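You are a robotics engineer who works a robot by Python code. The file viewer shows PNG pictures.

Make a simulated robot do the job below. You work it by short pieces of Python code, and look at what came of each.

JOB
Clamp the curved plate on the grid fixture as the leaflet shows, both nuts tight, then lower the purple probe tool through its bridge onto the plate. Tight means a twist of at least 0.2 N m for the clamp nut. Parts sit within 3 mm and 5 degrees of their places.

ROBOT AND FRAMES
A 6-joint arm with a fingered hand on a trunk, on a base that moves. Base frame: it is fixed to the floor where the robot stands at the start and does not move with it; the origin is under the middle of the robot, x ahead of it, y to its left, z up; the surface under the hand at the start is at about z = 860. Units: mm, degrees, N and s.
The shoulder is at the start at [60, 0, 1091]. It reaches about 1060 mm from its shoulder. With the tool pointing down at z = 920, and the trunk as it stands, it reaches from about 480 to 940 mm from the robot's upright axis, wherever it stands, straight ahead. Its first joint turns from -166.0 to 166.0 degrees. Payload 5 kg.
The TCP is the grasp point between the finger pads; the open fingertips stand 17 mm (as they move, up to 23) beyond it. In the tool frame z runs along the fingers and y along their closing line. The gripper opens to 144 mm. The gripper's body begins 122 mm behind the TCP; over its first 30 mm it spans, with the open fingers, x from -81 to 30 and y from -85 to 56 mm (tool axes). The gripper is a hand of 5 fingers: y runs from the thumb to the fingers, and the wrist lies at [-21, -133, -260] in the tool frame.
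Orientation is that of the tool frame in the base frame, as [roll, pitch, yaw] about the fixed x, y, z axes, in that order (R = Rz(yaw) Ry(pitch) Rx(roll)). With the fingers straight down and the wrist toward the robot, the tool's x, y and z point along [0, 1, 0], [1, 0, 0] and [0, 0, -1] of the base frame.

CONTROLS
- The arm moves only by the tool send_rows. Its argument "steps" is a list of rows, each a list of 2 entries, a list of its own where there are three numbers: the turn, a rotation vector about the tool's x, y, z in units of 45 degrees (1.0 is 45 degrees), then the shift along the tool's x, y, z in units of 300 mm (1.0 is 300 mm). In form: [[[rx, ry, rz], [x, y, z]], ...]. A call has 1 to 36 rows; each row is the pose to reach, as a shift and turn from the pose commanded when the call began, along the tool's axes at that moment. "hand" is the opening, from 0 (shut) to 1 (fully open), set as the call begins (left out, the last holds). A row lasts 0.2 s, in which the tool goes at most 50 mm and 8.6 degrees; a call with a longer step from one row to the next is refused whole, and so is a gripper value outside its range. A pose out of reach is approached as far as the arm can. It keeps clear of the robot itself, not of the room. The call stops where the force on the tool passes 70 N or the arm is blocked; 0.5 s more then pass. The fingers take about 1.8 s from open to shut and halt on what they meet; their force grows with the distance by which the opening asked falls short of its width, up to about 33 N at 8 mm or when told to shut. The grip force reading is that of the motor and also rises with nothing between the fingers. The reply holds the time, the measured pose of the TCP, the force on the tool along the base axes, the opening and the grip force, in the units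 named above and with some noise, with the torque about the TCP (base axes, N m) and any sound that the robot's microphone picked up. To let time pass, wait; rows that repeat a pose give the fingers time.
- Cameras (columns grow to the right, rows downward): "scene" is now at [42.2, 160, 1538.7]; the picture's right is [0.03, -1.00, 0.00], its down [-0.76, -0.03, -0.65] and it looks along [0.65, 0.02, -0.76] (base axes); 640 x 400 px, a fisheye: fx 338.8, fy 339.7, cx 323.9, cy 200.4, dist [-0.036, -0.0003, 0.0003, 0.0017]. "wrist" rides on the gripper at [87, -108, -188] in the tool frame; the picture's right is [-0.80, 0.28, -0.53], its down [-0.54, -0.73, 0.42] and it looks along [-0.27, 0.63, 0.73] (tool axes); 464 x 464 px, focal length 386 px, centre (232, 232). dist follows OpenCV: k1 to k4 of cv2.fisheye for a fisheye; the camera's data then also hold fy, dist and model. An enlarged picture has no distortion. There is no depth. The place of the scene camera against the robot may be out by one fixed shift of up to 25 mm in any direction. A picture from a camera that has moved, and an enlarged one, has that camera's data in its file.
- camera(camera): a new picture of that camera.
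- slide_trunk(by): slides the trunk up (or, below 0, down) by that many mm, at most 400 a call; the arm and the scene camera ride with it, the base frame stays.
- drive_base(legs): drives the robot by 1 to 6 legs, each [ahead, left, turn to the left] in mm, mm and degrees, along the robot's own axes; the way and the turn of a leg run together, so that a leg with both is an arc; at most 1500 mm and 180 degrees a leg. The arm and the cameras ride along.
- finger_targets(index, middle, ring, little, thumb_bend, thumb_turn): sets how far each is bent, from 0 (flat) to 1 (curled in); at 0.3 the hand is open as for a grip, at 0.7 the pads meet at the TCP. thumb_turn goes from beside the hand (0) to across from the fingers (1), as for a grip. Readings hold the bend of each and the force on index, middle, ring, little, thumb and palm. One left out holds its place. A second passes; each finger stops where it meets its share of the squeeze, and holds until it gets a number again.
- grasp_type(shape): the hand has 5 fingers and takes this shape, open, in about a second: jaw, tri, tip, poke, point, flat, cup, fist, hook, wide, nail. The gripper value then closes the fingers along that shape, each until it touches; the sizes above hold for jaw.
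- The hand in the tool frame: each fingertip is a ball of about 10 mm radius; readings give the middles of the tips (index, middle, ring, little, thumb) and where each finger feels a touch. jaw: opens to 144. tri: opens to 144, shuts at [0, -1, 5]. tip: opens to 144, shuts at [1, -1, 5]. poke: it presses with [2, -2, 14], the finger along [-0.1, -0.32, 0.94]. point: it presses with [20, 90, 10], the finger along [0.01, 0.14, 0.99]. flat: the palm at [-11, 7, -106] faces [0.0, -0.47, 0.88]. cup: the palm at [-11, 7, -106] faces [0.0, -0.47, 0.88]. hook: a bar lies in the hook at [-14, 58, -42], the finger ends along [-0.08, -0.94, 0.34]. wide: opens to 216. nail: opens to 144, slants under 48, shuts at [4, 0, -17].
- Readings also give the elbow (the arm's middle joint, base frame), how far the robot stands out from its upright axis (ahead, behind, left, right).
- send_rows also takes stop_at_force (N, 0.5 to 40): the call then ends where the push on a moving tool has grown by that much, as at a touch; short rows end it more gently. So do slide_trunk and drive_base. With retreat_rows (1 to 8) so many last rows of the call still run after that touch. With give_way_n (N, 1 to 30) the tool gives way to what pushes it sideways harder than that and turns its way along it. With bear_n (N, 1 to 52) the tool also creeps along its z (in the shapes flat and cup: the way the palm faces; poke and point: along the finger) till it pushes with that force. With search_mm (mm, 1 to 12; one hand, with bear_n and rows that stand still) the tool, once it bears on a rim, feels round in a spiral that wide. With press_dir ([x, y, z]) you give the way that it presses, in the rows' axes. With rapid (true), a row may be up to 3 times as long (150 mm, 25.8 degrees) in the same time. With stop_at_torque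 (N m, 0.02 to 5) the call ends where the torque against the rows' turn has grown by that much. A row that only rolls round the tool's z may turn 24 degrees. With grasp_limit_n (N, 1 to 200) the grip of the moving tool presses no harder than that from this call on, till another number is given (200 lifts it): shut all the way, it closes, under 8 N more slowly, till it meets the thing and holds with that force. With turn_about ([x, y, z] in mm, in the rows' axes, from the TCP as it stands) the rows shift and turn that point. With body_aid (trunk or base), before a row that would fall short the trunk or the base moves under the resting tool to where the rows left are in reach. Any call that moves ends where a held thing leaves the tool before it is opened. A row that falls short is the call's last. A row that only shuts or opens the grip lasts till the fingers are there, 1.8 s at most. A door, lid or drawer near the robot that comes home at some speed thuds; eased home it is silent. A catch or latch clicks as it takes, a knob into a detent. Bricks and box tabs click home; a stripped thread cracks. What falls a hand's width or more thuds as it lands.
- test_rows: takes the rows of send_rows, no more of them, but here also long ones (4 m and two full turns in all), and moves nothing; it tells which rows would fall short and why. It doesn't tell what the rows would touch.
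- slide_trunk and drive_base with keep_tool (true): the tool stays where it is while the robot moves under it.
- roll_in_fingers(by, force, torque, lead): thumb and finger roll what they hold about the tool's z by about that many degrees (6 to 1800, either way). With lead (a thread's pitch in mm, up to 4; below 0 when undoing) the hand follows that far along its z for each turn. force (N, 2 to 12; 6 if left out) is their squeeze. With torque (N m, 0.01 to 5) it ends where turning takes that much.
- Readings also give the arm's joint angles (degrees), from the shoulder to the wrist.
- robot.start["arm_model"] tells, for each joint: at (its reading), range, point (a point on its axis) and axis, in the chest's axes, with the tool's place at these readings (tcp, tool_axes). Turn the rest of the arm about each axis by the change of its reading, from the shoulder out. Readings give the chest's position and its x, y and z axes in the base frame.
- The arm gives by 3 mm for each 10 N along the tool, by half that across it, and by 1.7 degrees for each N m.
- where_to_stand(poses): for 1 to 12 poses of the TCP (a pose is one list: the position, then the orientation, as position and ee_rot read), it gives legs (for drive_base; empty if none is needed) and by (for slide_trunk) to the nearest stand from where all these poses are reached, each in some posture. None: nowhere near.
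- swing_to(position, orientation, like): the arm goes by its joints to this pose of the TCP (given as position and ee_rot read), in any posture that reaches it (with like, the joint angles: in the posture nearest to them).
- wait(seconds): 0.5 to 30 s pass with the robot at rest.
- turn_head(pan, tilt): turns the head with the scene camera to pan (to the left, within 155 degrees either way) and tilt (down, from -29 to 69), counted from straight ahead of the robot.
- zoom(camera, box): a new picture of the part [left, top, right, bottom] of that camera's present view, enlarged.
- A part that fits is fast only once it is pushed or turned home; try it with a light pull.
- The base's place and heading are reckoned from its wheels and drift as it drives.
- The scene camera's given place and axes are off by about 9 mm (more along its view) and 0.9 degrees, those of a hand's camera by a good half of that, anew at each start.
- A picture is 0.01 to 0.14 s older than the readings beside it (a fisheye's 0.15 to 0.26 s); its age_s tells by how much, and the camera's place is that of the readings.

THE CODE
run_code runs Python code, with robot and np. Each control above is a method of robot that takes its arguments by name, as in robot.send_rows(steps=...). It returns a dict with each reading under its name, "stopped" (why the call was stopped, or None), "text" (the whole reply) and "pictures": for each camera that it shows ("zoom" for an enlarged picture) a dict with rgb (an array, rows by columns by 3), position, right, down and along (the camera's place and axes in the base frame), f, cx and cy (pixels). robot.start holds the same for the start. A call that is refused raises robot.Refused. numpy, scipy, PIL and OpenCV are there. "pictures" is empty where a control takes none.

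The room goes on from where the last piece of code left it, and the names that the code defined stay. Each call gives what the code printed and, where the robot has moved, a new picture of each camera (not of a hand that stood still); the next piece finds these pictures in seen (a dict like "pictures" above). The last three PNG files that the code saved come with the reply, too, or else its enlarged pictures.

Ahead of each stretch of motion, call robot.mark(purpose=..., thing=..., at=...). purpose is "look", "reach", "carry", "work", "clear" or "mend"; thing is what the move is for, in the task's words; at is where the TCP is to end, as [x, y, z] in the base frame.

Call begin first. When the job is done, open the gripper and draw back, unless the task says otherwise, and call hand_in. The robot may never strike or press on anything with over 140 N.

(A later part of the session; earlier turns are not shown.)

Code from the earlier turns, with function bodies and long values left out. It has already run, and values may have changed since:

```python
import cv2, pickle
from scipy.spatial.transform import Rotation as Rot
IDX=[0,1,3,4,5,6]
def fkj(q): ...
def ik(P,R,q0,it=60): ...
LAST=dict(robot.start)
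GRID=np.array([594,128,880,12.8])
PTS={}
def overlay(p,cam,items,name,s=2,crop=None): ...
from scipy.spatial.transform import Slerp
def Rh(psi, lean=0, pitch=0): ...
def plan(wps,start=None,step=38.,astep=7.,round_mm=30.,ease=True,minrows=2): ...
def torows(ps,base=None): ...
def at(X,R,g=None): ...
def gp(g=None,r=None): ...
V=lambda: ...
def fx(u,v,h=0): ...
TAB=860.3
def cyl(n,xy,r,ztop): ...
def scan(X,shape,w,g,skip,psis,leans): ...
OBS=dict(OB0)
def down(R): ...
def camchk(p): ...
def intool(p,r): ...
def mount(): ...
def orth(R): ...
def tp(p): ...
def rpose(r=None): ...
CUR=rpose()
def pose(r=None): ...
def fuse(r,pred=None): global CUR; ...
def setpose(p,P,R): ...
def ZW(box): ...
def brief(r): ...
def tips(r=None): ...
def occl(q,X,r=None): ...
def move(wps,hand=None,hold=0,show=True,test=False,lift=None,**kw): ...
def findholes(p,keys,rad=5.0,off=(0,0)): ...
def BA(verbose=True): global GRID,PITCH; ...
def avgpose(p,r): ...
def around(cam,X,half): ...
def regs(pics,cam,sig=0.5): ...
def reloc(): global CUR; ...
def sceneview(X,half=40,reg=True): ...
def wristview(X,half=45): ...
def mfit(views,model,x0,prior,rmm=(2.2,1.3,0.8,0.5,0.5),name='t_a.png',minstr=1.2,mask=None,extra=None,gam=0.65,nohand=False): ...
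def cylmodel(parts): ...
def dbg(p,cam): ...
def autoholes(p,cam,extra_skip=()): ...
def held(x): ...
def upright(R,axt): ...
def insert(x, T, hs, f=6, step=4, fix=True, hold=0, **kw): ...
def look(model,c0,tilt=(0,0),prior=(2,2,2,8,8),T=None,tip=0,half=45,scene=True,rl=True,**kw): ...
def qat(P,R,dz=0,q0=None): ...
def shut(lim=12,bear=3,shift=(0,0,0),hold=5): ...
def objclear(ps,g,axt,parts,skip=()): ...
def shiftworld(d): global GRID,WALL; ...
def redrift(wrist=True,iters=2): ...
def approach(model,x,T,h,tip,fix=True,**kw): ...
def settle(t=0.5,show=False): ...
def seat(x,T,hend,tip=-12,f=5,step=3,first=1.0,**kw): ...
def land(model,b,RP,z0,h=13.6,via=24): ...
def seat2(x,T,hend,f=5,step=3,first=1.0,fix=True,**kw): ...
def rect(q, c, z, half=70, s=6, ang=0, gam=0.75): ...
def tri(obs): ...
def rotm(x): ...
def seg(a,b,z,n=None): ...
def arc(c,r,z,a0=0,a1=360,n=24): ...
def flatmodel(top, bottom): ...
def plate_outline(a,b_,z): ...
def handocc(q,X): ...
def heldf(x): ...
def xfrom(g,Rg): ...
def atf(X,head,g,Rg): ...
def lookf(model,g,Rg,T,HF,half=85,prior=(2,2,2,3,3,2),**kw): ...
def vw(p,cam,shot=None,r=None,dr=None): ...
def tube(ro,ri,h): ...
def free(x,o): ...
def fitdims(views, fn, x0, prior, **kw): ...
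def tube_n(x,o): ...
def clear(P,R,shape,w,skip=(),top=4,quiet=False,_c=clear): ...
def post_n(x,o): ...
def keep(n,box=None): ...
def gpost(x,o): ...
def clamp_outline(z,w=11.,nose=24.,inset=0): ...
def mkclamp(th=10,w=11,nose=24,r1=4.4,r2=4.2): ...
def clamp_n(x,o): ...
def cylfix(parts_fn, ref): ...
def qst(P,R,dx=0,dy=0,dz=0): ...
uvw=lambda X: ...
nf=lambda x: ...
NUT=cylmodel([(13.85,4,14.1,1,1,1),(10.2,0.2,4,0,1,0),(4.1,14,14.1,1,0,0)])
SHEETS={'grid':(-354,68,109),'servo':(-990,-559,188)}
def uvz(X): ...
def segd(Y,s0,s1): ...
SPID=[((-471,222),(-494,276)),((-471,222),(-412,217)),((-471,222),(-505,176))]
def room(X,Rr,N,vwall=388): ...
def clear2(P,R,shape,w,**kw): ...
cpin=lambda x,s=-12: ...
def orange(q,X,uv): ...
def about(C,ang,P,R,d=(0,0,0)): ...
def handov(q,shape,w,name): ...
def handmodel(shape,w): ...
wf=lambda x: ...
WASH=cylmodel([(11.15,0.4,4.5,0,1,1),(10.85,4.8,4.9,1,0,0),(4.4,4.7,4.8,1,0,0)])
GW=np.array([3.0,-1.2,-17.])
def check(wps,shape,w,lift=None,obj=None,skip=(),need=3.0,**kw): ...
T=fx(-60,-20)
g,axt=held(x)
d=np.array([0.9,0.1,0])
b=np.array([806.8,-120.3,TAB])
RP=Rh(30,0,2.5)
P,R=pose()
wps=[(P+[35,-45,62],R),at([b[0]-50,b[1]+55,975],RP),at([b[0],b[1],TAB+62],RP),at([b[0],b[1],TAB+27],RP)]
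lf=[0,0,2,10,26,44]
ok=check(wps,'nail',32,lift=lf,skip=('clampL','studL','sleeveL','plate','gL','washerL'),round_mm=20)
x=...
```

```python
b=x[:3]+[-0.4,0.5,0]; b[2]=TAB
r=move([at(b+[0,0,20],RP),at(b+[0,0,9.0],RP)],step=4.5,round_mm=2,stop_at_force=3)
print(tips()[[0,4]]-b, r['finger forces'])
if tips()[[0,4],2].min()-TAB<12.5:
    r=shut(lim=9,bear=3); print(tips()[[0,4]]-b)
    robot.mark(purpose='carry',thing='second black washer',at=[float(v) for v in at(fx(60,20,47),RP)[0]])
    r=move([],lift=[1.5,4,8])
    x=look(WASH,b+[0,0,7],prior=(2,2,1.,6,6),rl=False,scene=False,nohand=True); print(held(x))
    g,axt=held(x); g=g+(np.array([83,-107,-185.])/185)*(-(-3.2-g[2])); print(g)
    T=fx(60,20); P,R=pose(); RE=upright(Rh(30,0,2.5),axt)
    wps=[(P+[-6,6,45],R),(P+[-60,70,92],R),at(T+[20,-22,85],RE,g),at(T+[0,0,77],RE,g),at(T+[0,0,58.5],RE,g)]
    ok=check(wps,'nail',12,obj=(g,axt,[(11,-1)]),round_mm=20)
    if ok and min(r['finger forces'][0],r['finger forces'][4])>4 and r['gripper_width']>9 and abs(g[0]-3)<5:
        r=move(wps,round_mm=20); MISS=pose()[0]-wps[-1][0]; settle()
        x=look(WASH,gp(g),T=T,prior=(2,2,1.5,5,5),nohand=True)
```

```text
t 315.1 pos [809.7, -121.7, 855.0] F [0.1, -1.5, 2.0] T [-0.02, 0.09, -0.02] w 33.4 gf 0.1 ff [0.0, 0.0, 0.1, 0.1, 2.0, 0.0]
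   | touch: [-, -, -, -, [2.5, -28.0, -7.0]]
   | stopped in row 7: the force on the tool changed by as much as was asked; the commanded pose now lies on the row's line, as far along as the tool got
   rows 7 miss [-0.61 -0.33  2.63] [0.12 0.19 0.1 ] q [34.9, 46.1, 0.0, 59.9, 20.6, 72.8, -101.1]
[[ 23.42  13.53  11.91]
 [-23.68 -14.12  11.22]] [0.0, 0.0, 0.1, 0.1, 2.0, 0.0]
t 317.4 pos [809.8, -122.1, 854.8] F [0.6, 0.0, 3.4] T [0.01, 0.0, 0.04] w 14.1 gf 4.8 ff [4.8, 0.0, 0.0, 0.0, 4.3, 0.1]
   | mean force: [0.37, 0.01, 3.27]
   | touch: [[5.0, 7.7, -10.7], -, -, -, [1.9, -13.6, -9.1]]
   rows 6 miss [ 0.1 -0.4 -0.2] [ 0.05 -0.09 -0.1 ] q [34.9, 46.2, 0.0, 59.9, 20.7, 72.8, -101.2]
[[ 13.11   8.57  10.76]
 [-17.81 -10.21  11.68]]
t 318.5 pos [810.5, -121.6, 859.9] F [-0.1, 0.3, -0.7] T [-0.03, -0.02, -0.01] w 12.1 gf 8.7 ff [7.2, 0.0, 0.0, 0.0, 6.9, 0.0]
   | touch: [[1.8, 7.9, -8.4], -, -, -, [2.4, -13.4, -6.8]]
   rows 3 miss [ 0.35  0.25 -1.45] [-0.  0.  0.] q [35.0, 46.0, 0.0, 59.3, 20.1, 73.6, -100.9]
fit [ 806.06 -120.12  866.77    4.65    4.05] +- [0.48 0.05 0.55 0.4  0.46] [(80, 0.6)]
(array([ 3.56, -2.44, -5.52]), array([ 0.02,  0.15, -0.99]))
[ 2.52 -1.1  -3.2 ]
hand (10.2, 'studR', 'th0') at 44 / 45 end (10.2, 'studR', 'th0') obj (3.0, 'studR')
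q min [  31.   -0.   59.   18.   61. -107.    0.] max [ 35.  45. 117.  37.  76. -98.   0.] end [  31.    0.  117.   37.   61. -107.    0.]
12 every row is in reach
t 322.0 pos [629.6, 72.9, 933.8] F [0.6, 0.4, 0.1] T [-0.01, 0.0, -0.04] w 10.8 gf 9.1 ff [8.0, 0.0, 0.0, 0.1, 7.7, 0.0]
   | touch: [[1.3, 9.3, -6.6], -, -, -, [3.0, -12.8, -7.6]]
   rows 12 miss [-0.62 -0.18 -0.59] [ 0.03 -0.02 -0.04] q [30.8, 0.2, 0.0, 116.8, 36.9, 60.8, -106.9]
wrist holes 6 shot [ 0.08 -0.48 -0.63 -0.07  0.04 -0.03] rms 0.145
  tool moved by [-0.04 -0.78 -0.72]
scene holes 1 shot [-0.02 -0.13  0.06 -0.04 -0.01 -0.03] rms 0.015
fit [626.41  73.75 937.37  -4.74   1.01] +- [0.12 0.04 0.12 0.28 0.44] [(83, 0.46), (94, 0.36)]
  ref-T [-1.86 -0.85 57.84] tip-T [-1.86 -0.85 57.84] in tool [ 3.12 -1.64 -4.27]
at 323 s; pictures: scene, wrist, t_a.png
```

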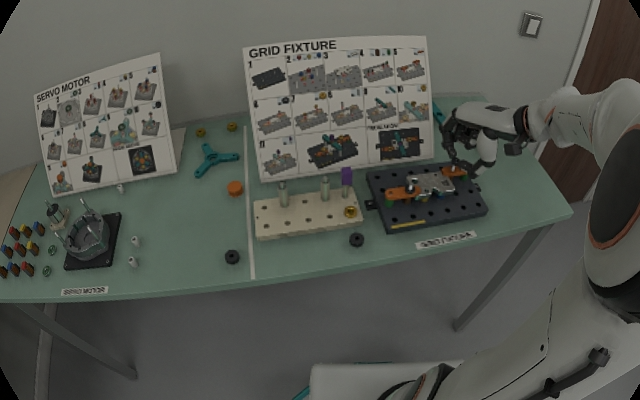

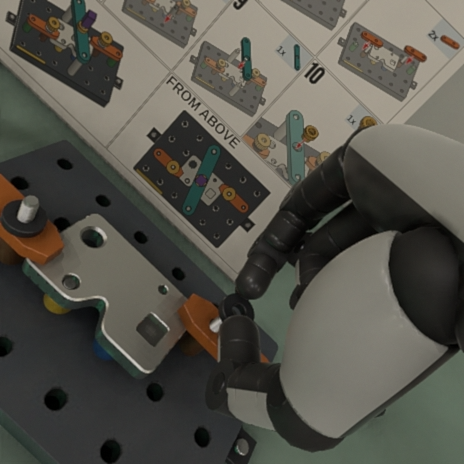

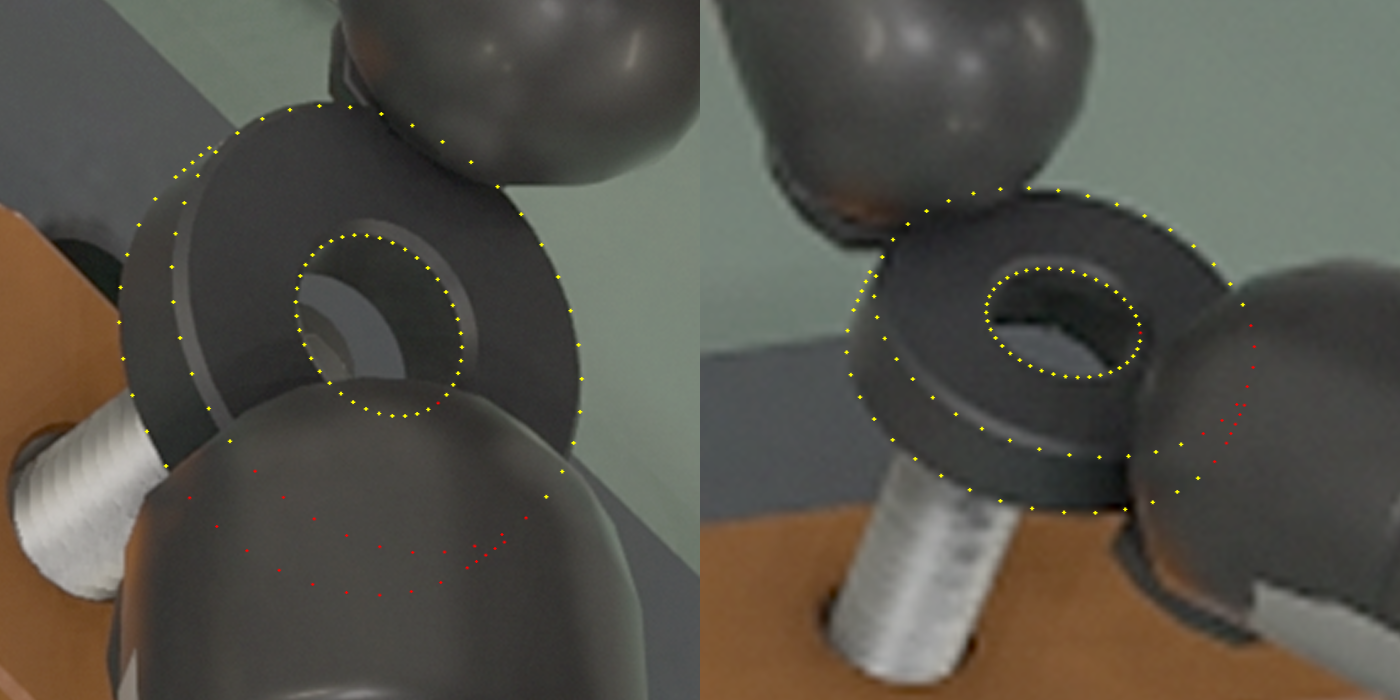

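```python
P,R=pose(); g,axt=held(x); d=np.array([1.3,0.8,0]); RU=Slerp([0,1],Rot.from_matrix(np.array([R,upright(R,axt)])))(0.6).as_matrix()
r=move([at(x[:3]+d+[0,0,-2],RU,g),at(x[:3]+d+[0,0,-21.8],RU,g)],step=3.5,astep=1.5,round_mm=0.4,stop_at_force=3)
settle(); x=look(WASH,gp(g),T=T,prior=(2,2,1.5,5,5),nohand=True)
```

```text
t 324.9 pos [631.9, 73.4, 912.3] F [0.3, -0.2, -0.2] T [0.02, 0.03, -0.02] w 10.8 gf 9.0 ff [8.1, 0.1, 0.1, 0.0, 7.9, 0.0]
   | touch: [[1.6, 9.0, -6.8], -, -, -, [2.8, -13.5, -7.4]]
   rows 10 miss [0.47 0.15 0.48] [ 0.02 -0.02 -0.  ] q [30.0, 3.2, 0.0, 115.7, 35.4, 60.3, -105.0]
wrist holes 7 shot [ 0.44 -0.16  0.13 -0.16 -0.04 -0.01] rms 0.19
  tool moved by [ 0.55 -0.68  0.23]
scene holes 3 shot [ 0.05 -0.15  0.07 -0.03 -0.02 -0.01] rms 0.08
fit [629.26  74.23 916.78  -3.2    1.06] +- [0.12 0.04 0.12 0.37 0.47] [(79, 0.84), (92, 0.46)]
  ref-T [ 1.   -0.37 37.25] tip-T [ 1.   -0.37 37.25] in tool [ 3.11 -1.33 -4.4 ]
at 325 s; pictures: scene, wrist, t_a.png
```

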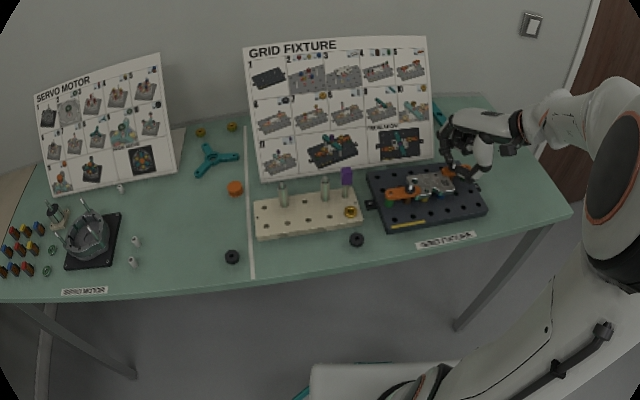

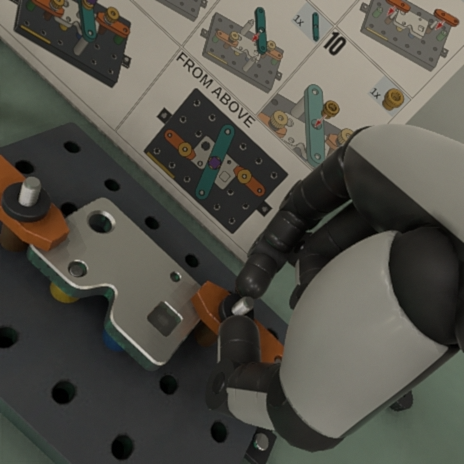

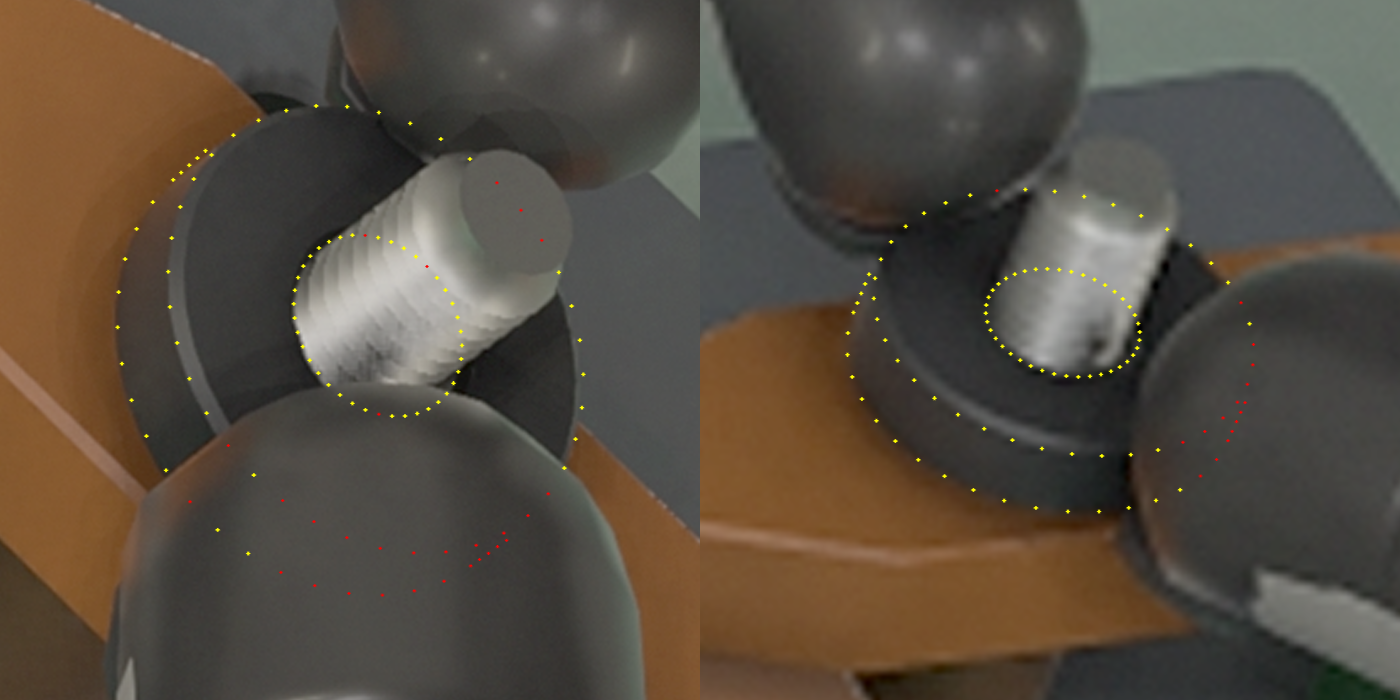

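```python
nut1=PTS['nut1']; nut2=PTS['nut2']
RES={}
for nm,X in (('n1',nut1),('n2',nut2)):
    res=[]
    for ps in range(-70,121,5):
        for ln in range(-25,56,5):
            for pt in (3,7,11):
                c=clear2(*at(X+[0,0,13],Rh(ps,ln,pt),GW),'nail',35,vwall=402); res.append((c[0][0],ps,ln,pt,c[0][1:],c[1]))
    res.sort(reverse=True); RES[nm]=res; print(nm)
    for lm in (-25,-20,-15,-10,-5,0,5,10,15,20,25,30,35,40,45,50):
        o=[r_ for r_ in res if r_[2]==lm and r_[3]<=7][0]; print('   ',o,qst(*at(X+[0,0,13],Rh(*o[1:4]),GW)))
```

```text
n1
    (4.1, -15, -25, 3, ('table', 'th1'), (6.1, 'wall', 'idx1')) [-41.  43.  69. -51.  37.  85.   0.]
    (4.1, -15, -20, 3, ('table', 'th1'), (4.6, 'wall', 'idx1')) [-42.  46.  64. -51.  45.  77.   0.]
    (4.2, -20, -15, 3, ('table', 'th1'), (6.9, 'wall', 'idx1')) [-44.  50.  55. -55.  59.  73.   0.]
    (4.3, -20, -10, 3, ('table', 'th1'), (5.1, 'wall', 'idx1')) [-45.  55.  47. -57.  68.  65.   0.]
    (4.2, -25, -5, 3, ('servo', 'th2'), (4.4, 'table', 'th1')) [-46.  65.  26. -63.  86.  54.   0.]
    (0.3, -20, 0, 3, ('servo', 'palm3'), (1.4, 'wall', 'idx1')) [-46.  74.  10. -65.  95.  39.   2.]
    (-1.0, 50, 5, 7, ('spider', 'th0'), (-0.8, 'wall', 'lit1')) [-34.  48.  59.   5.  36. -36.   0.]
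    (-0.1, 55, 10, 7, ('wall', 'lit1'), (0.7, 'table', 'th1')) [-35.  47.  59.   6.  34. -43.   0.]
    (0.8, 65, 15, 7, ('table', 'th1'), (1.2, 'wall', 'lit1')) [-34.  47.  60.  14.  35. -62.   0.]
    (3.7, 75, 20, 3, ('wall', 'lit1'), (4.8, 'table', 'th1')) [-34.  49.  56.  12.  40. -73.   0.]
    (4.9, 80, 25, 3, ('table', 'th1'), (6.9, 'servo', 'idx0')) [-34.  47.  60.  18.  36. -82.   0.]
    (5.0, 85, 30, 3, ('table', 'th1'), (6.3, 'servo', 'idx0')) [-34.  46.  64.  25.  32. -94.   0.]
    (5.0, 85, 35, 3, ('table', 'th1'), (5.9, 'servo', 'idx0')) [-35.  43.  69.  29.  24. -97.   0.]
    (5.1, 90, 40, 3, ('table', 'th1'), (5.4, 'servo', 'idx0')) [ -35.   42.   73.   44.   22. -117.    0.]
    (5.2, 85, 45, 3, ('servo', 'idx0'), (5.2, 'table', 'th1')) [ -37.   40.   78.   49.   10. -115.    0.]
    (5.1, 75, 50, 3, ('servo', 'idx0'), (5.2, 'table', 'th1')) [ -42.   40.   80.   92.   -9. -144.    0.]
n2
    (4.1, -25, -25, 3, ('table', 'th1'), (6.5, 'grid', 'palm1')) [-37.  39.  77. -58.  39.  95.   0.]
    (4.1, -20, -20, 3, ('table', 'th1'), (5.9, 'wall', 'idx1')) [-36.  40.  74. -53.  41.  81.   0.]
    (4.2, -25, -15, 3, ('table', 'th1'), (8.3, 'wall', 'idx1')) [-38.  44.  66. -56.  54.  78.   0.]
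    (4.3, -25, -10, 3, ('table', 'th1'), (6.3, 'wall', 'idx1')) [-39.  47.  60. -57.  62.  70.   0.]
    (4.4, -60, -5, 3, ('table', 'th1'), (5.7, 'servo', 'cam0')) [-43.  77.   6. -81. 121.  58.  33.]
    (4.5, -55, 0, 3, ('table', 'th1'), (7.9, 'servo', 'cam0')) [-42.  79.   3. -81. 123.  49.  38.]
    (3.7, -50, 5, 3, ('servo', 'palm4'), (4.6, 'table', 'th1')) [-42.  79.   2. -82. 124.  41.  44.]
    (2.3, -40, 10, 3, ('servo', 'cam0'), (4.6, 'table', 'th1')) [-42.  79.   2. -80. 120.  32.  40.]
    (2.8, 120, 15, 3, ('grid', 'cam0'), (4.7, 'table', 'th1')) [ -21.   79.    2.    6.  109. -135.   28.]
    (2.6, 40, 20, 3, ('wall', 'idx1'), (4.8, 'table', 'th1')) [-35.  42.  67. -33.  35.  -4.   0.]
    (4.9, 50, 25, 3, ('table', 'th1'), (6.1, 'wall', 'lit1')) [-34.  41.  71. -27.  28. -17.   0.]
    (5.0, 55, 30, 3, ('table', 'th1'), (9.0, 'grid', 'palm4')) [-35.  40.  74. -29.  23. -19.   0.]
    (5.0, 60, 35, 3, ('table', 'th1'), (9.7, 'grid', 'palm4')) [-35.  38.  77. -33.  18. -18.   0.]
    (5.1, 65, 40, 3, ('table', 'th1'), (8.5, 'grid', 'palm4')) [-35.  37.  81. -40.  12. -15.   0.]
    (5.2, 70, 45, 3, ('table', 'th1'), (5.4, 'grid', 'palm4')) [ -35.   36.   85.  120.   -5. -172.    1.]
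    (5.2, 70, 50, 3, ('table', 'th1'), (6.5, 'grid', 'th0')) [ -36.   36.   87.   67.   -9. -120.    0.]
at 325 s; pictures: none, as the robot has not moved
```

```python
def armpts(P,R,q=None):
    q=np.array(LAST['joint angles']) if q is None else q; C=np.array(LAST['chest position']); A=np.array(LAST['chest axes']).T
    q,e=ik(A.T@(P-C),A.T@R,q,60); ps=C+fkj(q)[3]@A.T
    X=np.r_[[ps[2]+(ps[4]-ps[2])*t for t in np.linspace(0,1,10)],[ps[4]]]; Rr=np.r_[np.linspace(70,55,10),62]
    return X,Rr,['arm']*len(X),q,e
def clear3(P,R,shape,w,q=None,vwall=402):
    c=[c_ for c_ in clear2(P,R,shape,w,vwall=vwall) if not(c_[1]=='table' and c_[2][:2] in('th','id'))]
    X,Rr,N,q,e=armpts(P,R,q); return sorted(c+[c_ for c_ in room(X,Rr,N,vwall) if c_[1]!='table']),q,e
qs0_=np.array([-42,48,0,60,-56,58,70.])
for nm,X in (('n1',nut1),('n2',nut2)):
    print(nm)
    for ln in (-8,-12,-16,-20,-24):
        out=[]
        for ps in range(-46,-8,3):
            c,q,e=clear3(*at(X+[0,0,12],Rh(ps,ln,3.5),GW),'nail',34,qs0_)
            if e<0.5 and q[3]>25: out.append((c[0][0],ps,c[:3],q.round()))
        print('  ',ln,max(out,key=lambda t:t[0]))
```

```text
n1
   -8 (6.4, -22, [(6.4, 'wall', 'idx1'), (6.8, 'servo', 'th0'), (20.2, 'spider', 'th0')], array([-45.,  58.,   0.,  41., -60.,  74.,  62.]))
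   -12 (6.8, -22, [(6.8, 'servo', 'th0'), (8.0, 'wall', 'idx1'), (20.3, 'spider', 'th0')], array([-45.,  54.,   0.,  49., -58.,  66.,  70.]))
   -16 (7.1, -19, [(7.1, 'wall', 'idx1'), (9.1, 'servo', 'th0'), (18.1, 'spider', 'th0')], array([-44.,  49.,   0.,  57., -55.,  56.,  75.]))
   -20 (8.5, -19, [(8.5, 'wall', 'idx1'), (9.0, 'servo', 'th0'), (18.2, 'spider', 'th0')], array([-43.,  47.,   0.,  63., -55.,  49.,  82.]))
   -24 (8.9, -19, [(8.9, 'servo', 'th0'), (9.9, 'wall', 'idx1'), (18.2, 'spider', 'th0')], array([-43.,  45.,   0.,  67., -56.,  43.,  89.]))
n2
   -8 (6.0, -25, [(6.0, 'wall', 'idx1'), (10.7, 'servo', 'cam0'), (17.1, 'spider', 'th0')], array([-39.,  48.,   0.,  57., -59.,  65.,  68.]))
   -12 (10.3, -28, [(10.3, 'wall', 'idx1'), (15.6, 'spider', 'th0'), (16.4, 'servo', 'cam0')], array([-39.,  47.,   0.,  61., -59.,  62.,  76.]))
   -16 (14.3, -31, [(14.3, 'spider', 'th0'), (14.9, 'wall', 'idx1'), (21.2, 'grid', 'palm1')], array([-40.,  45.,   0.,  64., -60.,  59.,  84.]))
   -20 (14.3, -31, [(14.3, 'spider', 'th0'), (15.0, 'grid', 'palm1'), (16.7, 'wall', 'idx1')], array([-39.,  43.,   0.,  69., -61.,  53.,  91.]))
   -24 (11.1, -46, [(11.1, 'grid', 'lit1'), (11.6, 'spider', 'th1'), (17.2, 'servo', 'cam0')], array([-42.,  47.,   0.,  64., -68.,  66., 103.]))
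at 325 s; pictures: none, as the robot has not moved
```

```python
def clearO(P,R,shape,w,skip=()):
    N,C,Rr=handmodel(shape,w); X=P+C@R.T; out=[]
    for n,(xy,r_,zt) in OBS.items():
        if n.rstrip('_') in skip: continue
        d=np.hypot(np.maximum(np.linalg.norm(X[:,:2]-xy,axis=1)-r_,0),np.maximum(X[:,2]-zt,0))-Rr; k=d.argmin(); out.append((round(float(d[k]),1),n.rstrip('_'),N[k]))
    return min(out)
def pathclear(ps,shape,w,skip=(),q=None,arm=True):
    best={}; Q=[]
    for k,(P_,R_) in enumerate(ps):
        if arm: c,q,e=clear3(P_,R_,shape,w,q); Q.append(np.r_[q[IDX],e])
        else: c=[c_ for c_ in clear2(P_,R_,shape,w,vwall=402) if c_[1]!='table']
        for c_ in c+[clearO(P_,R_,shape,w,skip)]:
            if c_[1] not in best or c_[0]<best[c_[1]][0]: best[c_[1]]=c_+(k,)
    o=sorted(best.values())
    return (o,np.array(Q)) if arm else o
tb=lambda u_,v_,h_: np.r_[fx(u_,v_)[:2],TAB+h_]
cyl('nut1',nut1,14,TAB+14.2); cyl('nut2',nut2,14,TAB+14.2); cyl('washerR',fx(60,20),11.2,GRID[2]+40.2)
for nm,X,RP in (('nut2',nut2,Rh(-30,-16,3.5)),('nut1',nut1,Rh(-25,-15,3.5))):
    u0,v0=uvw(X); out=[]
    for du1 in (-10,0,10,20,30,40):
        for du2 in (-10,0,10,20):
            for h1 in (100,130):
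                ps=plan([at(tb(u0+du2,v0-70,62),RP,GW),at(tb(u0,v0-6,44),RP,GW),at(tb(u0,v0,30),RP,GW)],start=at(tb(u0+du1,40,h1),RP,GW),step=16,ease=False,round_mm=15)
                o=pathclear(ps,'nail',34,skip=(nm,'nut2'),arm=False); oo=[c for c in o if c[1] not in('wall',) and c[2]!='th0']; out.append((oo[0][0],du1,du2,h1,oo[:3]))
    out.sort(reverse=True); print(nm,u0,v0); [print('  ',o) for o in out[:4]]
```

```text
nut2 -419.82984859108393 332.30372188317733
   (-19.1, -10, -10, 100, [(-19.1, 'grid', 'palm0', 12), (33.1, 'servo', 'cam0', 19), (49.5, 'p1', 'lit1', 0)])
   (-19.4, 20, -10, 100, [(-19.4, 'grid', 'palm0', 12), (33.1, 'servo', 'cam0', 19), (35.8, 'p1', 'lit1', 0)])
   (-19.5, 0, -10, 100, [(-19.5, 'grid', 'palm0', 12), (33.1, 'servo', 'cam0', 19), (43.7, 'p1', 'lit1', 0)])
   (-19.5, -10, -10, 130, [(-19.5, 'grid', 'palm0', 13), (33.1, 'servo', 'cam0', 19), (70.3, 'p1', 'lit1', 1)])
nut1 -508.3924297820972 329.5817349645452
   (64.4, -10, -10, 130, [(64.4, 'grid', 'palm0', 12), (96.2, 'cap', 'lit1', 7)])
   (64.3, -10, -10, 100, [(64.3, 'grid', 'palm0', 12), (81.9, 'cap', 'lit1', 6)])
   (63.2, 0, -10, 130, [(63.2, 'grid', 'palm0', 12), (95.4, 'cap', 'lit1', 7)])
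   (63.2, 0, -10, 100, [(63.2, 'grid', 'palm0', 12), (81.0, 'cap', 'lit1', 6)])
at 325 s; pictures: none, as the robot has not moved
```

```python
def room(X,Rr,N,vwall=402):
    W=uvz(X); out=[]
    for n,(u0,u1,v0) in SHEETS.items():
        da=np.maximum(np.maximum(u0-W[:,0],W[:,0]-u1),0)
        for nn,dd in ((n,segd(W[:,1:],(v0+2,0),(v0+158,262))-2),(n+'foot',segd(W[:,1:],(v0,1),(v0+197,1))-2)):
            d=np.hypot(np.maximum(dd,0),da)-Rr; k=d.argmin(); out.append((round(float(d[k]),1),nn,N[k]))
    d=vwall-W[:,1]-Rr; k=d.argmin(); out.append((round(float(d[k]),1),'wall',N[k]))
    dd=np.min([segd(W[:,:2],a,b_) for a,b_ in SPID],0); d=np.hypot(np.maximum(dd-10,0),np.maximum(W[:,2]-11,0))-Rr; k=d.argmin(); out.append((round(float(d[k]),1),'spider',N[k]))
    m=np.array([not(n_[:2] in('id','th')) for n_ in N]); d=np.where(m,W[:,2]-Rr,99); k=d.argmin(); out.append((round(float(d[k]),1),'table',N[k]))
    return sorted(out)
for nm,X,RP in (('nut2',nut2,Rh(-30,-16,3.5)),('nut1',nut1,Rh(-25,-15,3.5))):
    u0,v0=uvw(X); out=[]
    for u1 in (-450,-470,-490):
        for u2 in (-450,-460,-470,-480,-490):
            for dv in (25,45,70):
                for h2 in (48,70):
                    ps=plan([at(tb(u2,v0-dv,h2),RP,GW),at(tb(u0,v0-3,42),RP,GW),at(tb(u0,v0,30),RP,GW)],start=at(tb(u1,40,105),RP,GW),step=14,ease=False,round_mm=15)
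                    o=pathclear(ps,'nail',34,skip=(nm,'nut2'),arm=False); oo=[c for c in o if c[1]!='wall']; out.append((oo[0][0],u1,u2,dv,h2,oo[:3]))
    out.sort(reverse=True); print(nm,u0,v0); [print('  ',o) for o in out[:6]]
```

```text
nut2 -419.82984859108393 332.30372188317733
   (14.5, -450, -490, 25, 48, [(14.5, 'grid', 'palm1', 25), (19.1, 'spider', 'th0', 22), (20.3, 'servo', 'th1', 18)])
   (14.5, -470, -490, 25, 48, [(14.5, 'grid', 'palm1', 24), (19.1, 'spider', 'th0', 22), (19.4, 'servo', 'th1', 17)])
   (14.5, -490, -490, 25, 48, [(14.5, 'grid', 'palm1', 24), (17.1, 'servo', 'th0', 16), (19.1, 'spider', 'th0', 22)])
   (14.2, -450, -480, 25, 48, [(14.2, 'grid', 'palm1', 24), (19.4, 'spider', 'th0', 22), (29.9, 'servo', 'th1', 18)])
   (14.2, -470, -480, 25, 48, [(14.2, 'grid', 'palm1', 24), (19.4, 'spider', 'th0', 22), (28.5, 'servo', 'th1', 17)])
   (14.2, -490, -480, 25, 48, [(14.2, 'grid', 'palm1', 24), (19.4, 'spider', 'th0', 22), (25.4, 'servo', 'th0', 16)])
nut1 -508.3924297820972 329.5817349645452
   (11.6, -450, -480, 25, 48, [(11.6, 'servo', 'th2', 22), (17.3, 'servofoot', 'th0', 22), (17.6, 'grid', 'palm0', 13)])
   (11.6, -470, -470, 25, 70, [(11.6, 'servo', 'th2', 22), (15.9, 'grid', 'palm0', 14), (17.3, 'servofoot', 'th0', 23)])
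   (11.6, -470, -470, 25, 48, [(11.6, 'servo', 'th2', 23), (16.0, 'grid', 'palm0', 14), (17.3, 'servofoot', 'th0', 23)])
   (11.6, -470, -480, 25, 48, [(11.6, 'servo', 'th2', 22), (17.3, 'servofoot', 'th0', 22), (23.3, 'grid', 'palm0', 13)])
   (11.6, -490, -460, 45, 48, [(11.6, 'grid', 'palm0', 14), (11.6, 'servo', 'th2', 22), (17.3, 'servofoot', 'th0', 23)])
   (11.6, -490, -460, 25, 70, [(11.6, 'servo', 'th2', 24), (12.3, 'grid', 'palm0', 15), (17.3, 'servofoot', 'th0', 24)])
at 325 s; pictures: none, as the robot has not moved
```

```python
P,R=pose(); RP=Rh(-30,-16,3.5); G=GW; u0,v0=uvw(nut2)
lf=[-1.2,-1.2,1,9,25,45]
wps=[(P+[-8,35,72],R),at(tb(-200,35,122),Rh(5,-6,3)),at(tb(-440,45,118),RP),at(tb(-478,130,92),RP),at(tb(-478,v0-27,52),RP)]
ps=plan(wps,start=(P+[0,0,45],R),step=12,astep=2,round_mm=35)
o,Q=pathclear(ps,'nail',34,skip=('studR','washerR','clampR')); print(o[:7]); print(Q.min(0).round(),Q.max(0).round())
ps=[(P+[0,0,h_],R) for h_ in lf]+plan(wps,start=(P+[0,0,45],R),round_mm=35); t=robot.test_rows(steps=torows(ps))['text'].split('\n')[0]; print(len(ps),t)
if t.startswith('every') and o[0][0]>17:
    robot.mark(purpose='clear',thing='second black washer',at=[float(v) for v in P+[0,0,45]])
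    move([],lift=lf,hand=0.235)
    robot.mark(purpose='reach',thing='gold clamp nut',at=[float(v) for v in at(nut2+[0,0,12],RP)[0]])
    move(wps,round_mm=35); settle()
```

```text
[(26.7, 'grid', 'palm0', 61), (28.1, 'spider', 'th0', 68), (29.1, 'servo', 'th0', 63), (31.3, 'probe', 'th0', 22), (33.1, 'p1', 'th0', 31), (35.3, 'nut2', 'idx0', 68), (35.5, 'p2', 'th0', 25)]
[ -57.  -19.   61.  -67.   34. -100.    0.] [ 30.  44. 128.  30.  69.  96.   0.]
30 every row is in reach
t 327.2 pos [631.2, 73.2, 957.7] F [0.0, 0.0, 1.2] T [0.01, -0.01, 0.03] w 34.4 gf 0.1 ff [0.0, 0.0, 0.0, 0.0, 0.0, 0.0]
   rows 6 miss [-0.53  0.28  0.15] [0.08 0.01 0.  ] q [29.8, 0.5, 0.0, 112.1, 30.3, 65.0, -100.4]
t 333.2 pos [786.9, 662.0, 894.1] F [0.2, -0.3, 0.5] T [-0.01, 0.03, 0.0] w 34.4 gf 0.0 ff [0.0, 0.0, 0.1, 0.1, 0.0, 0.1]
   rows 24 miss [-1.15 -0.55 -0.57] [-0.09  0.05  0.15] q [-44.7, 43.2, 0.0, 61.7, -61.1, 66.3, 80.9]
at 334 s; pictures: scene, wrist
```

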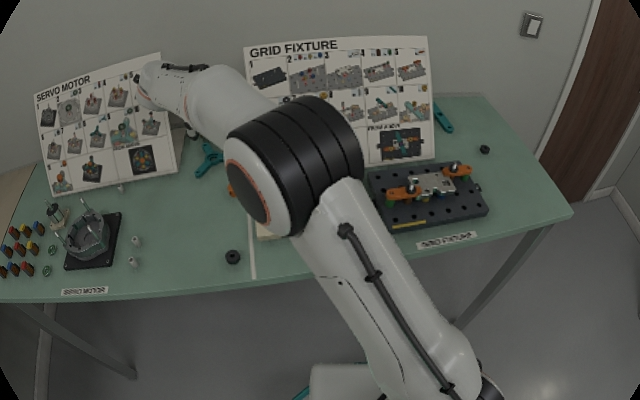

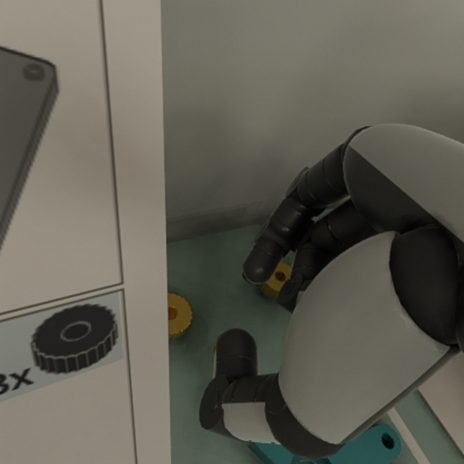

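```python
def gold(q,X,uv):
    im=q['rgb'].astype(float); m=((im[...,0]>2.0*im[...,2])&(im[...,1]>1.6*im[...,2])&(im[...,0]>25)).astype(np.uint8); m=cv2.dilate(m,np.ones((7,7),np.uint8))
    u=np.clip(uv.round().astype(int),0,m.shape[0]-1); return m[u[:,1],u[:,0]]>0
pf=setpose(seen['wrist'],*CUR)
its=[(np.array([tb(-559,188+156*t,262*t) for t in np.linspace(0,0.95,20)]),(255,0,0)),(np.array([tb(u_,388,0) for u_ in np.linspace(-560,-330,20)]),(255,255,0)),(np.array([tb(-354,v_,3) for v_ in np.linspace(150,306,10)]),(0,255,255))]
overlay(pf,'wrist',its,'t_c.png',s=2)
x2=look(NUT,nut2,prior=(3,3,.25,.3,.3),rl=False,scene=False,nohand=True,mask=gold,rmm=(3,2.2,1.3,.8,.5))
x1=look(NUT,nut1,prior=(3,3,.25,.3,.3),rl=False,scene=False,nohand=True,mask=gold,rmm=(3,2.2,1.3,.8,.5),name='t_b.png'); print(uvw(x1),uvw(x2))
```

```text
fit [824.37 609.43 860.43  -0.11   0.12] +- [0.16 0.17 0.24 0.26 0.26] [(57, 0.88)]
fit [802.49 695.96 860.2   -0.08  -0.23] +- [0.12 0.1  0.24 0.25 0.27] [(57, 1.3)]
[-506.84  328.44] [-417.6   330.47]
at 334 s; pictures: t_c.png, t_a.png, t_b.png
```

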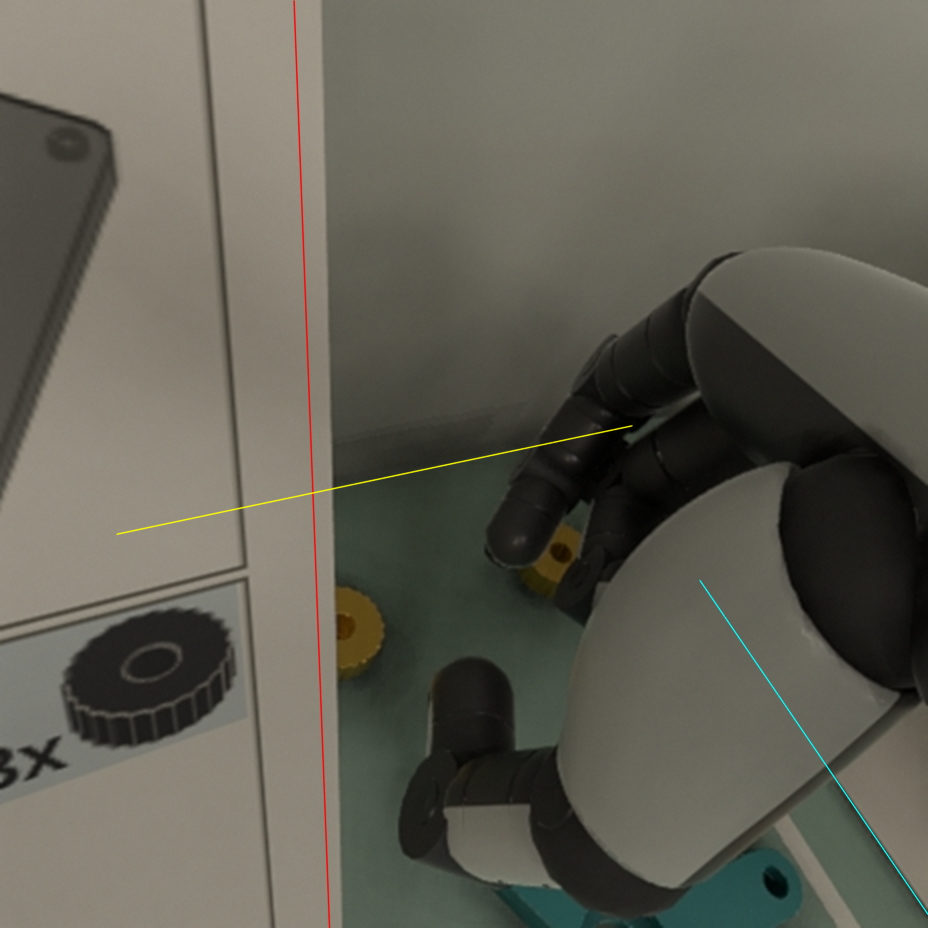

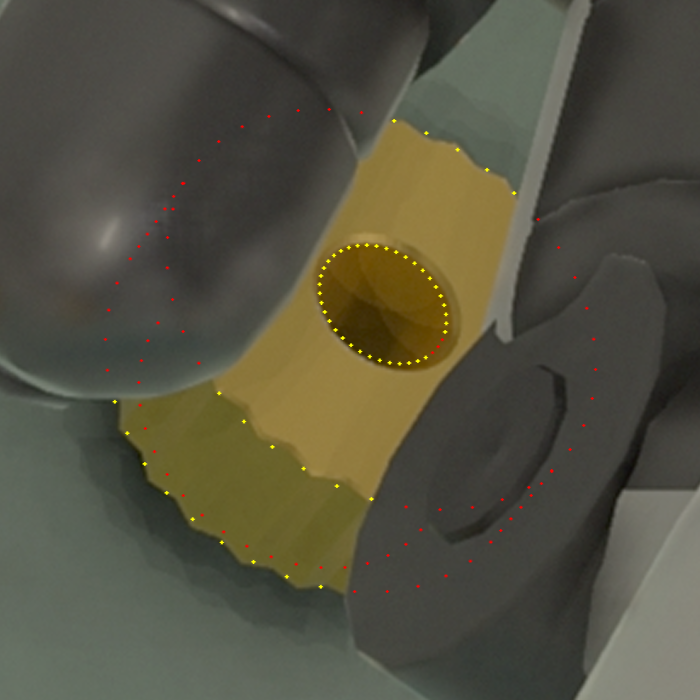

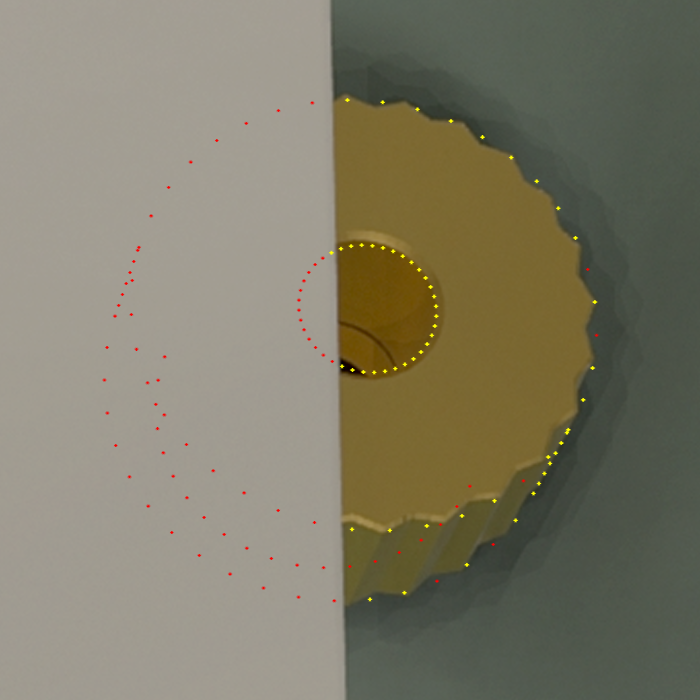

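```python
b=x2[:3].copy(); b[2]=TAB; u0,v0=uvw(b)
wps=[at(tb(u0-8,v0-5,42),RP),at(b+[0,0,30],RP)]
o,Q=pathclear(plan(wps,step=6,round_mm=10),'nail',34,skip=('nut2',)); print(o[:5])
r=move(wps,step=5,round_mm=10,stop_at_force=3); settle()
x=look(NUT,b,prior=(2,2,.25,.3,.3),rl=False,scene=False,nohand=True,mask=gold); print(x[:3]-gp(),x[:3]-tips()[[0,4]].mean(0))
```

```text
[(11.7, 'grid', 'palm1', 14), (15.8, 'wall', 'idx1', 14), (19.6, 'spider', 'th0', 7), (33.1, 'servo', 'th1', 0), (36.8, 'nut1', 'th0', 2)]
t 337.4 pos [827.2, 611.8, 873.2] F [0.9, -1.3, 0.3] T [0.05, 0.0, -0.02] w 34.4 gf 0.0 ff [0.1, 0.1, 0.0, 0.0, 0.0, 0.1]
   rows 17 miss [ 0.    0.98 -0.02] [-0.02 -0.04 -0.11] q [-39.3, 43.3, 0.0, 64.6, -59.5, 59.6, 81.2]
fit [823.37 610.23 860.41  -0.18  -0.04] +- [0.12 0.11 0.21 0.25 0.22] [(83, 1.3)]
[ -0.89  -0.75 -29.86] [ -1.93  -0.51 -29.66]
at 338 s; pictures: scene, wrist, t_a.png
```

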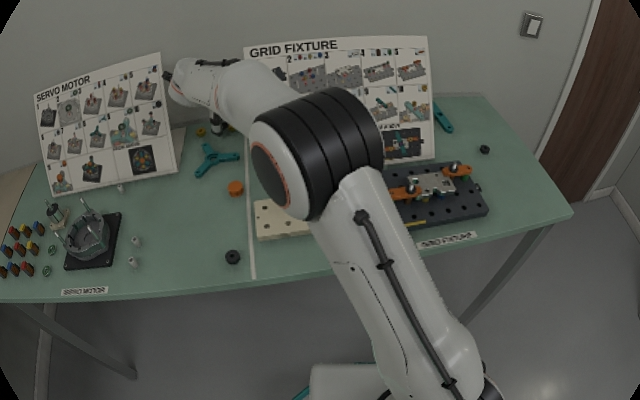

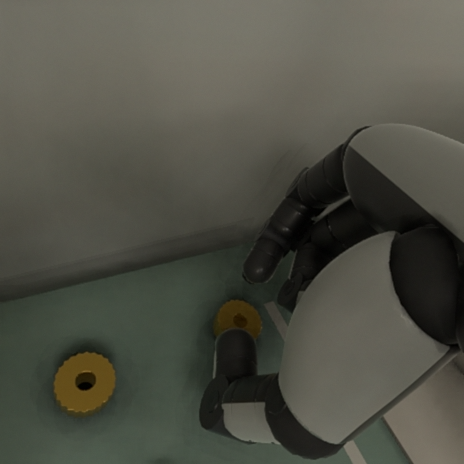

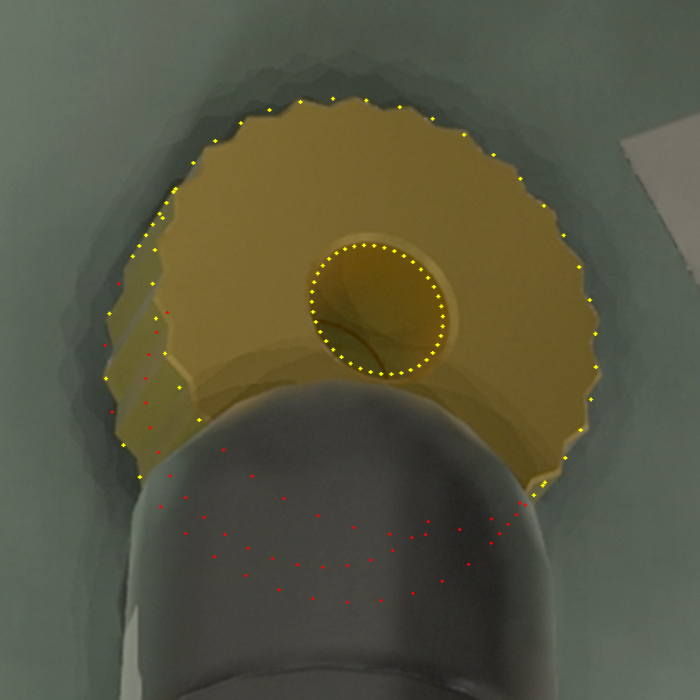

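```python
x1=look(NUT,x1[:3],prior=(3,3,.25,.3,.3),rl=False,scene=False,nohand=True,mask=gold,name='t_b.png'); PTS['nut1']=np.r_[x1[:2],TAB]
b=np.r_[x[:2]+[-0.5,0.2],TAB]
r=move([at(b+[0,0,25],RP),at(b+[0,0,11.0],RP)],step=4,round_mm=2,stop_at_force=3)
print(tips()[[0,4]]-b, r['finger forces'])
if tips()[[0,4],2].max()-TAB<14.5:
    r=shut(lim=10,bear=0); print(tips()[[0,4]]-b)
    robot.mark(purpose='carry',thing='gold clamp nut',at=[float(v) for v in at(fx(60,20,66),RP)[0]])
    r=move([],lift=[1.5,4,8])
    x=look(NUT,b+[0,0,7.5],prior=(2,2,1.,6,6),rl=False,scene=False,nohand=True,mask=gold); print(held(x))
```

```text
fit [801.86 696.99 860.13   0.31  -0.27] +- [0.08 0.04 0.18 0.24 0.21] [(86, 2.03)]
t 339.8 pos [826.6, 609.9, 855.1] F [-0.3, -0.7, 2.6] T [0.02, 0.11, 0.03] w 34.2 gf 0.0 ff [0.0, 0.0, 0.0, 0.0, 2.8, 0.1]
   | touch: [-, -, -, -, [-3.7, -32.1, -8.2]]
   rows 8 miss [ 0.45 -0.47  0.43] [-0.07 -0.02 -0.06] q [-39.3, 43.9, 0.0, 66.1, -60.2, 57.7, 83.8]
[[ 25.   -14.81  11.56]
 [-22.02  13.45  10.89]] [0.0, 0.0, 0.0, 0.0, 2.8, 0.1]
t 342.1 pos [826.6, 609.2, 853.4] F [0.3, 0.5, 2.5] T [-0.01, 0.01, 0.02] w 22.1 gf 4.1 ff [6.8, 0.0, 0.0, 0.0, 7.9, 0.0]
   | mean force: [-0.31, 0.17, 2.01]
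   | touch: [[2.8, 13.9, -15.8], -, -, -, [3.1, -17.2, -15.7]]
   rows 6 miss [ 0.23 -0.59 -0.63] [ 0.03  0.01 -0.07] q [-39.3, 44.0, 0.0, 66.1, -60.1, 57.7, 83.7]
[[ 20.09 -11.1   11.14]
 [-19.71  10.43  11.51]]
t 343.1 pos [825.0, 611.6, 862.5] F [-0.2, -0.1, -0.9] T [-0.04, 0.01, 0.0] w 21.8 gf 4.3 ff [4.4, 0.0, 0.0, 0.0, 4.3, 0.0]
   | touch: [[2.7, 12.6, -16.8], -, -, -, [4.4, -15.0, -17.1]]
   rows 3 miss [-0.69  0.91  0.23] [-0.07 -0.05  0.04] q [-39.3, 43.5, 0.0, 65.7, -60.0, 58.5, 82.8]
fit [822.87 610.79 869.31   1.74  -1.14] +- [0.16 0.17 0.27 0.29 0.27] [(98, 1.21)]
(array([ 0.66, -2.03, -7.28]), array([ 0.27,  0.1 , -0.96]))
at 343 s; pictures: scene, wrist, t_b.png, t_a.png
```

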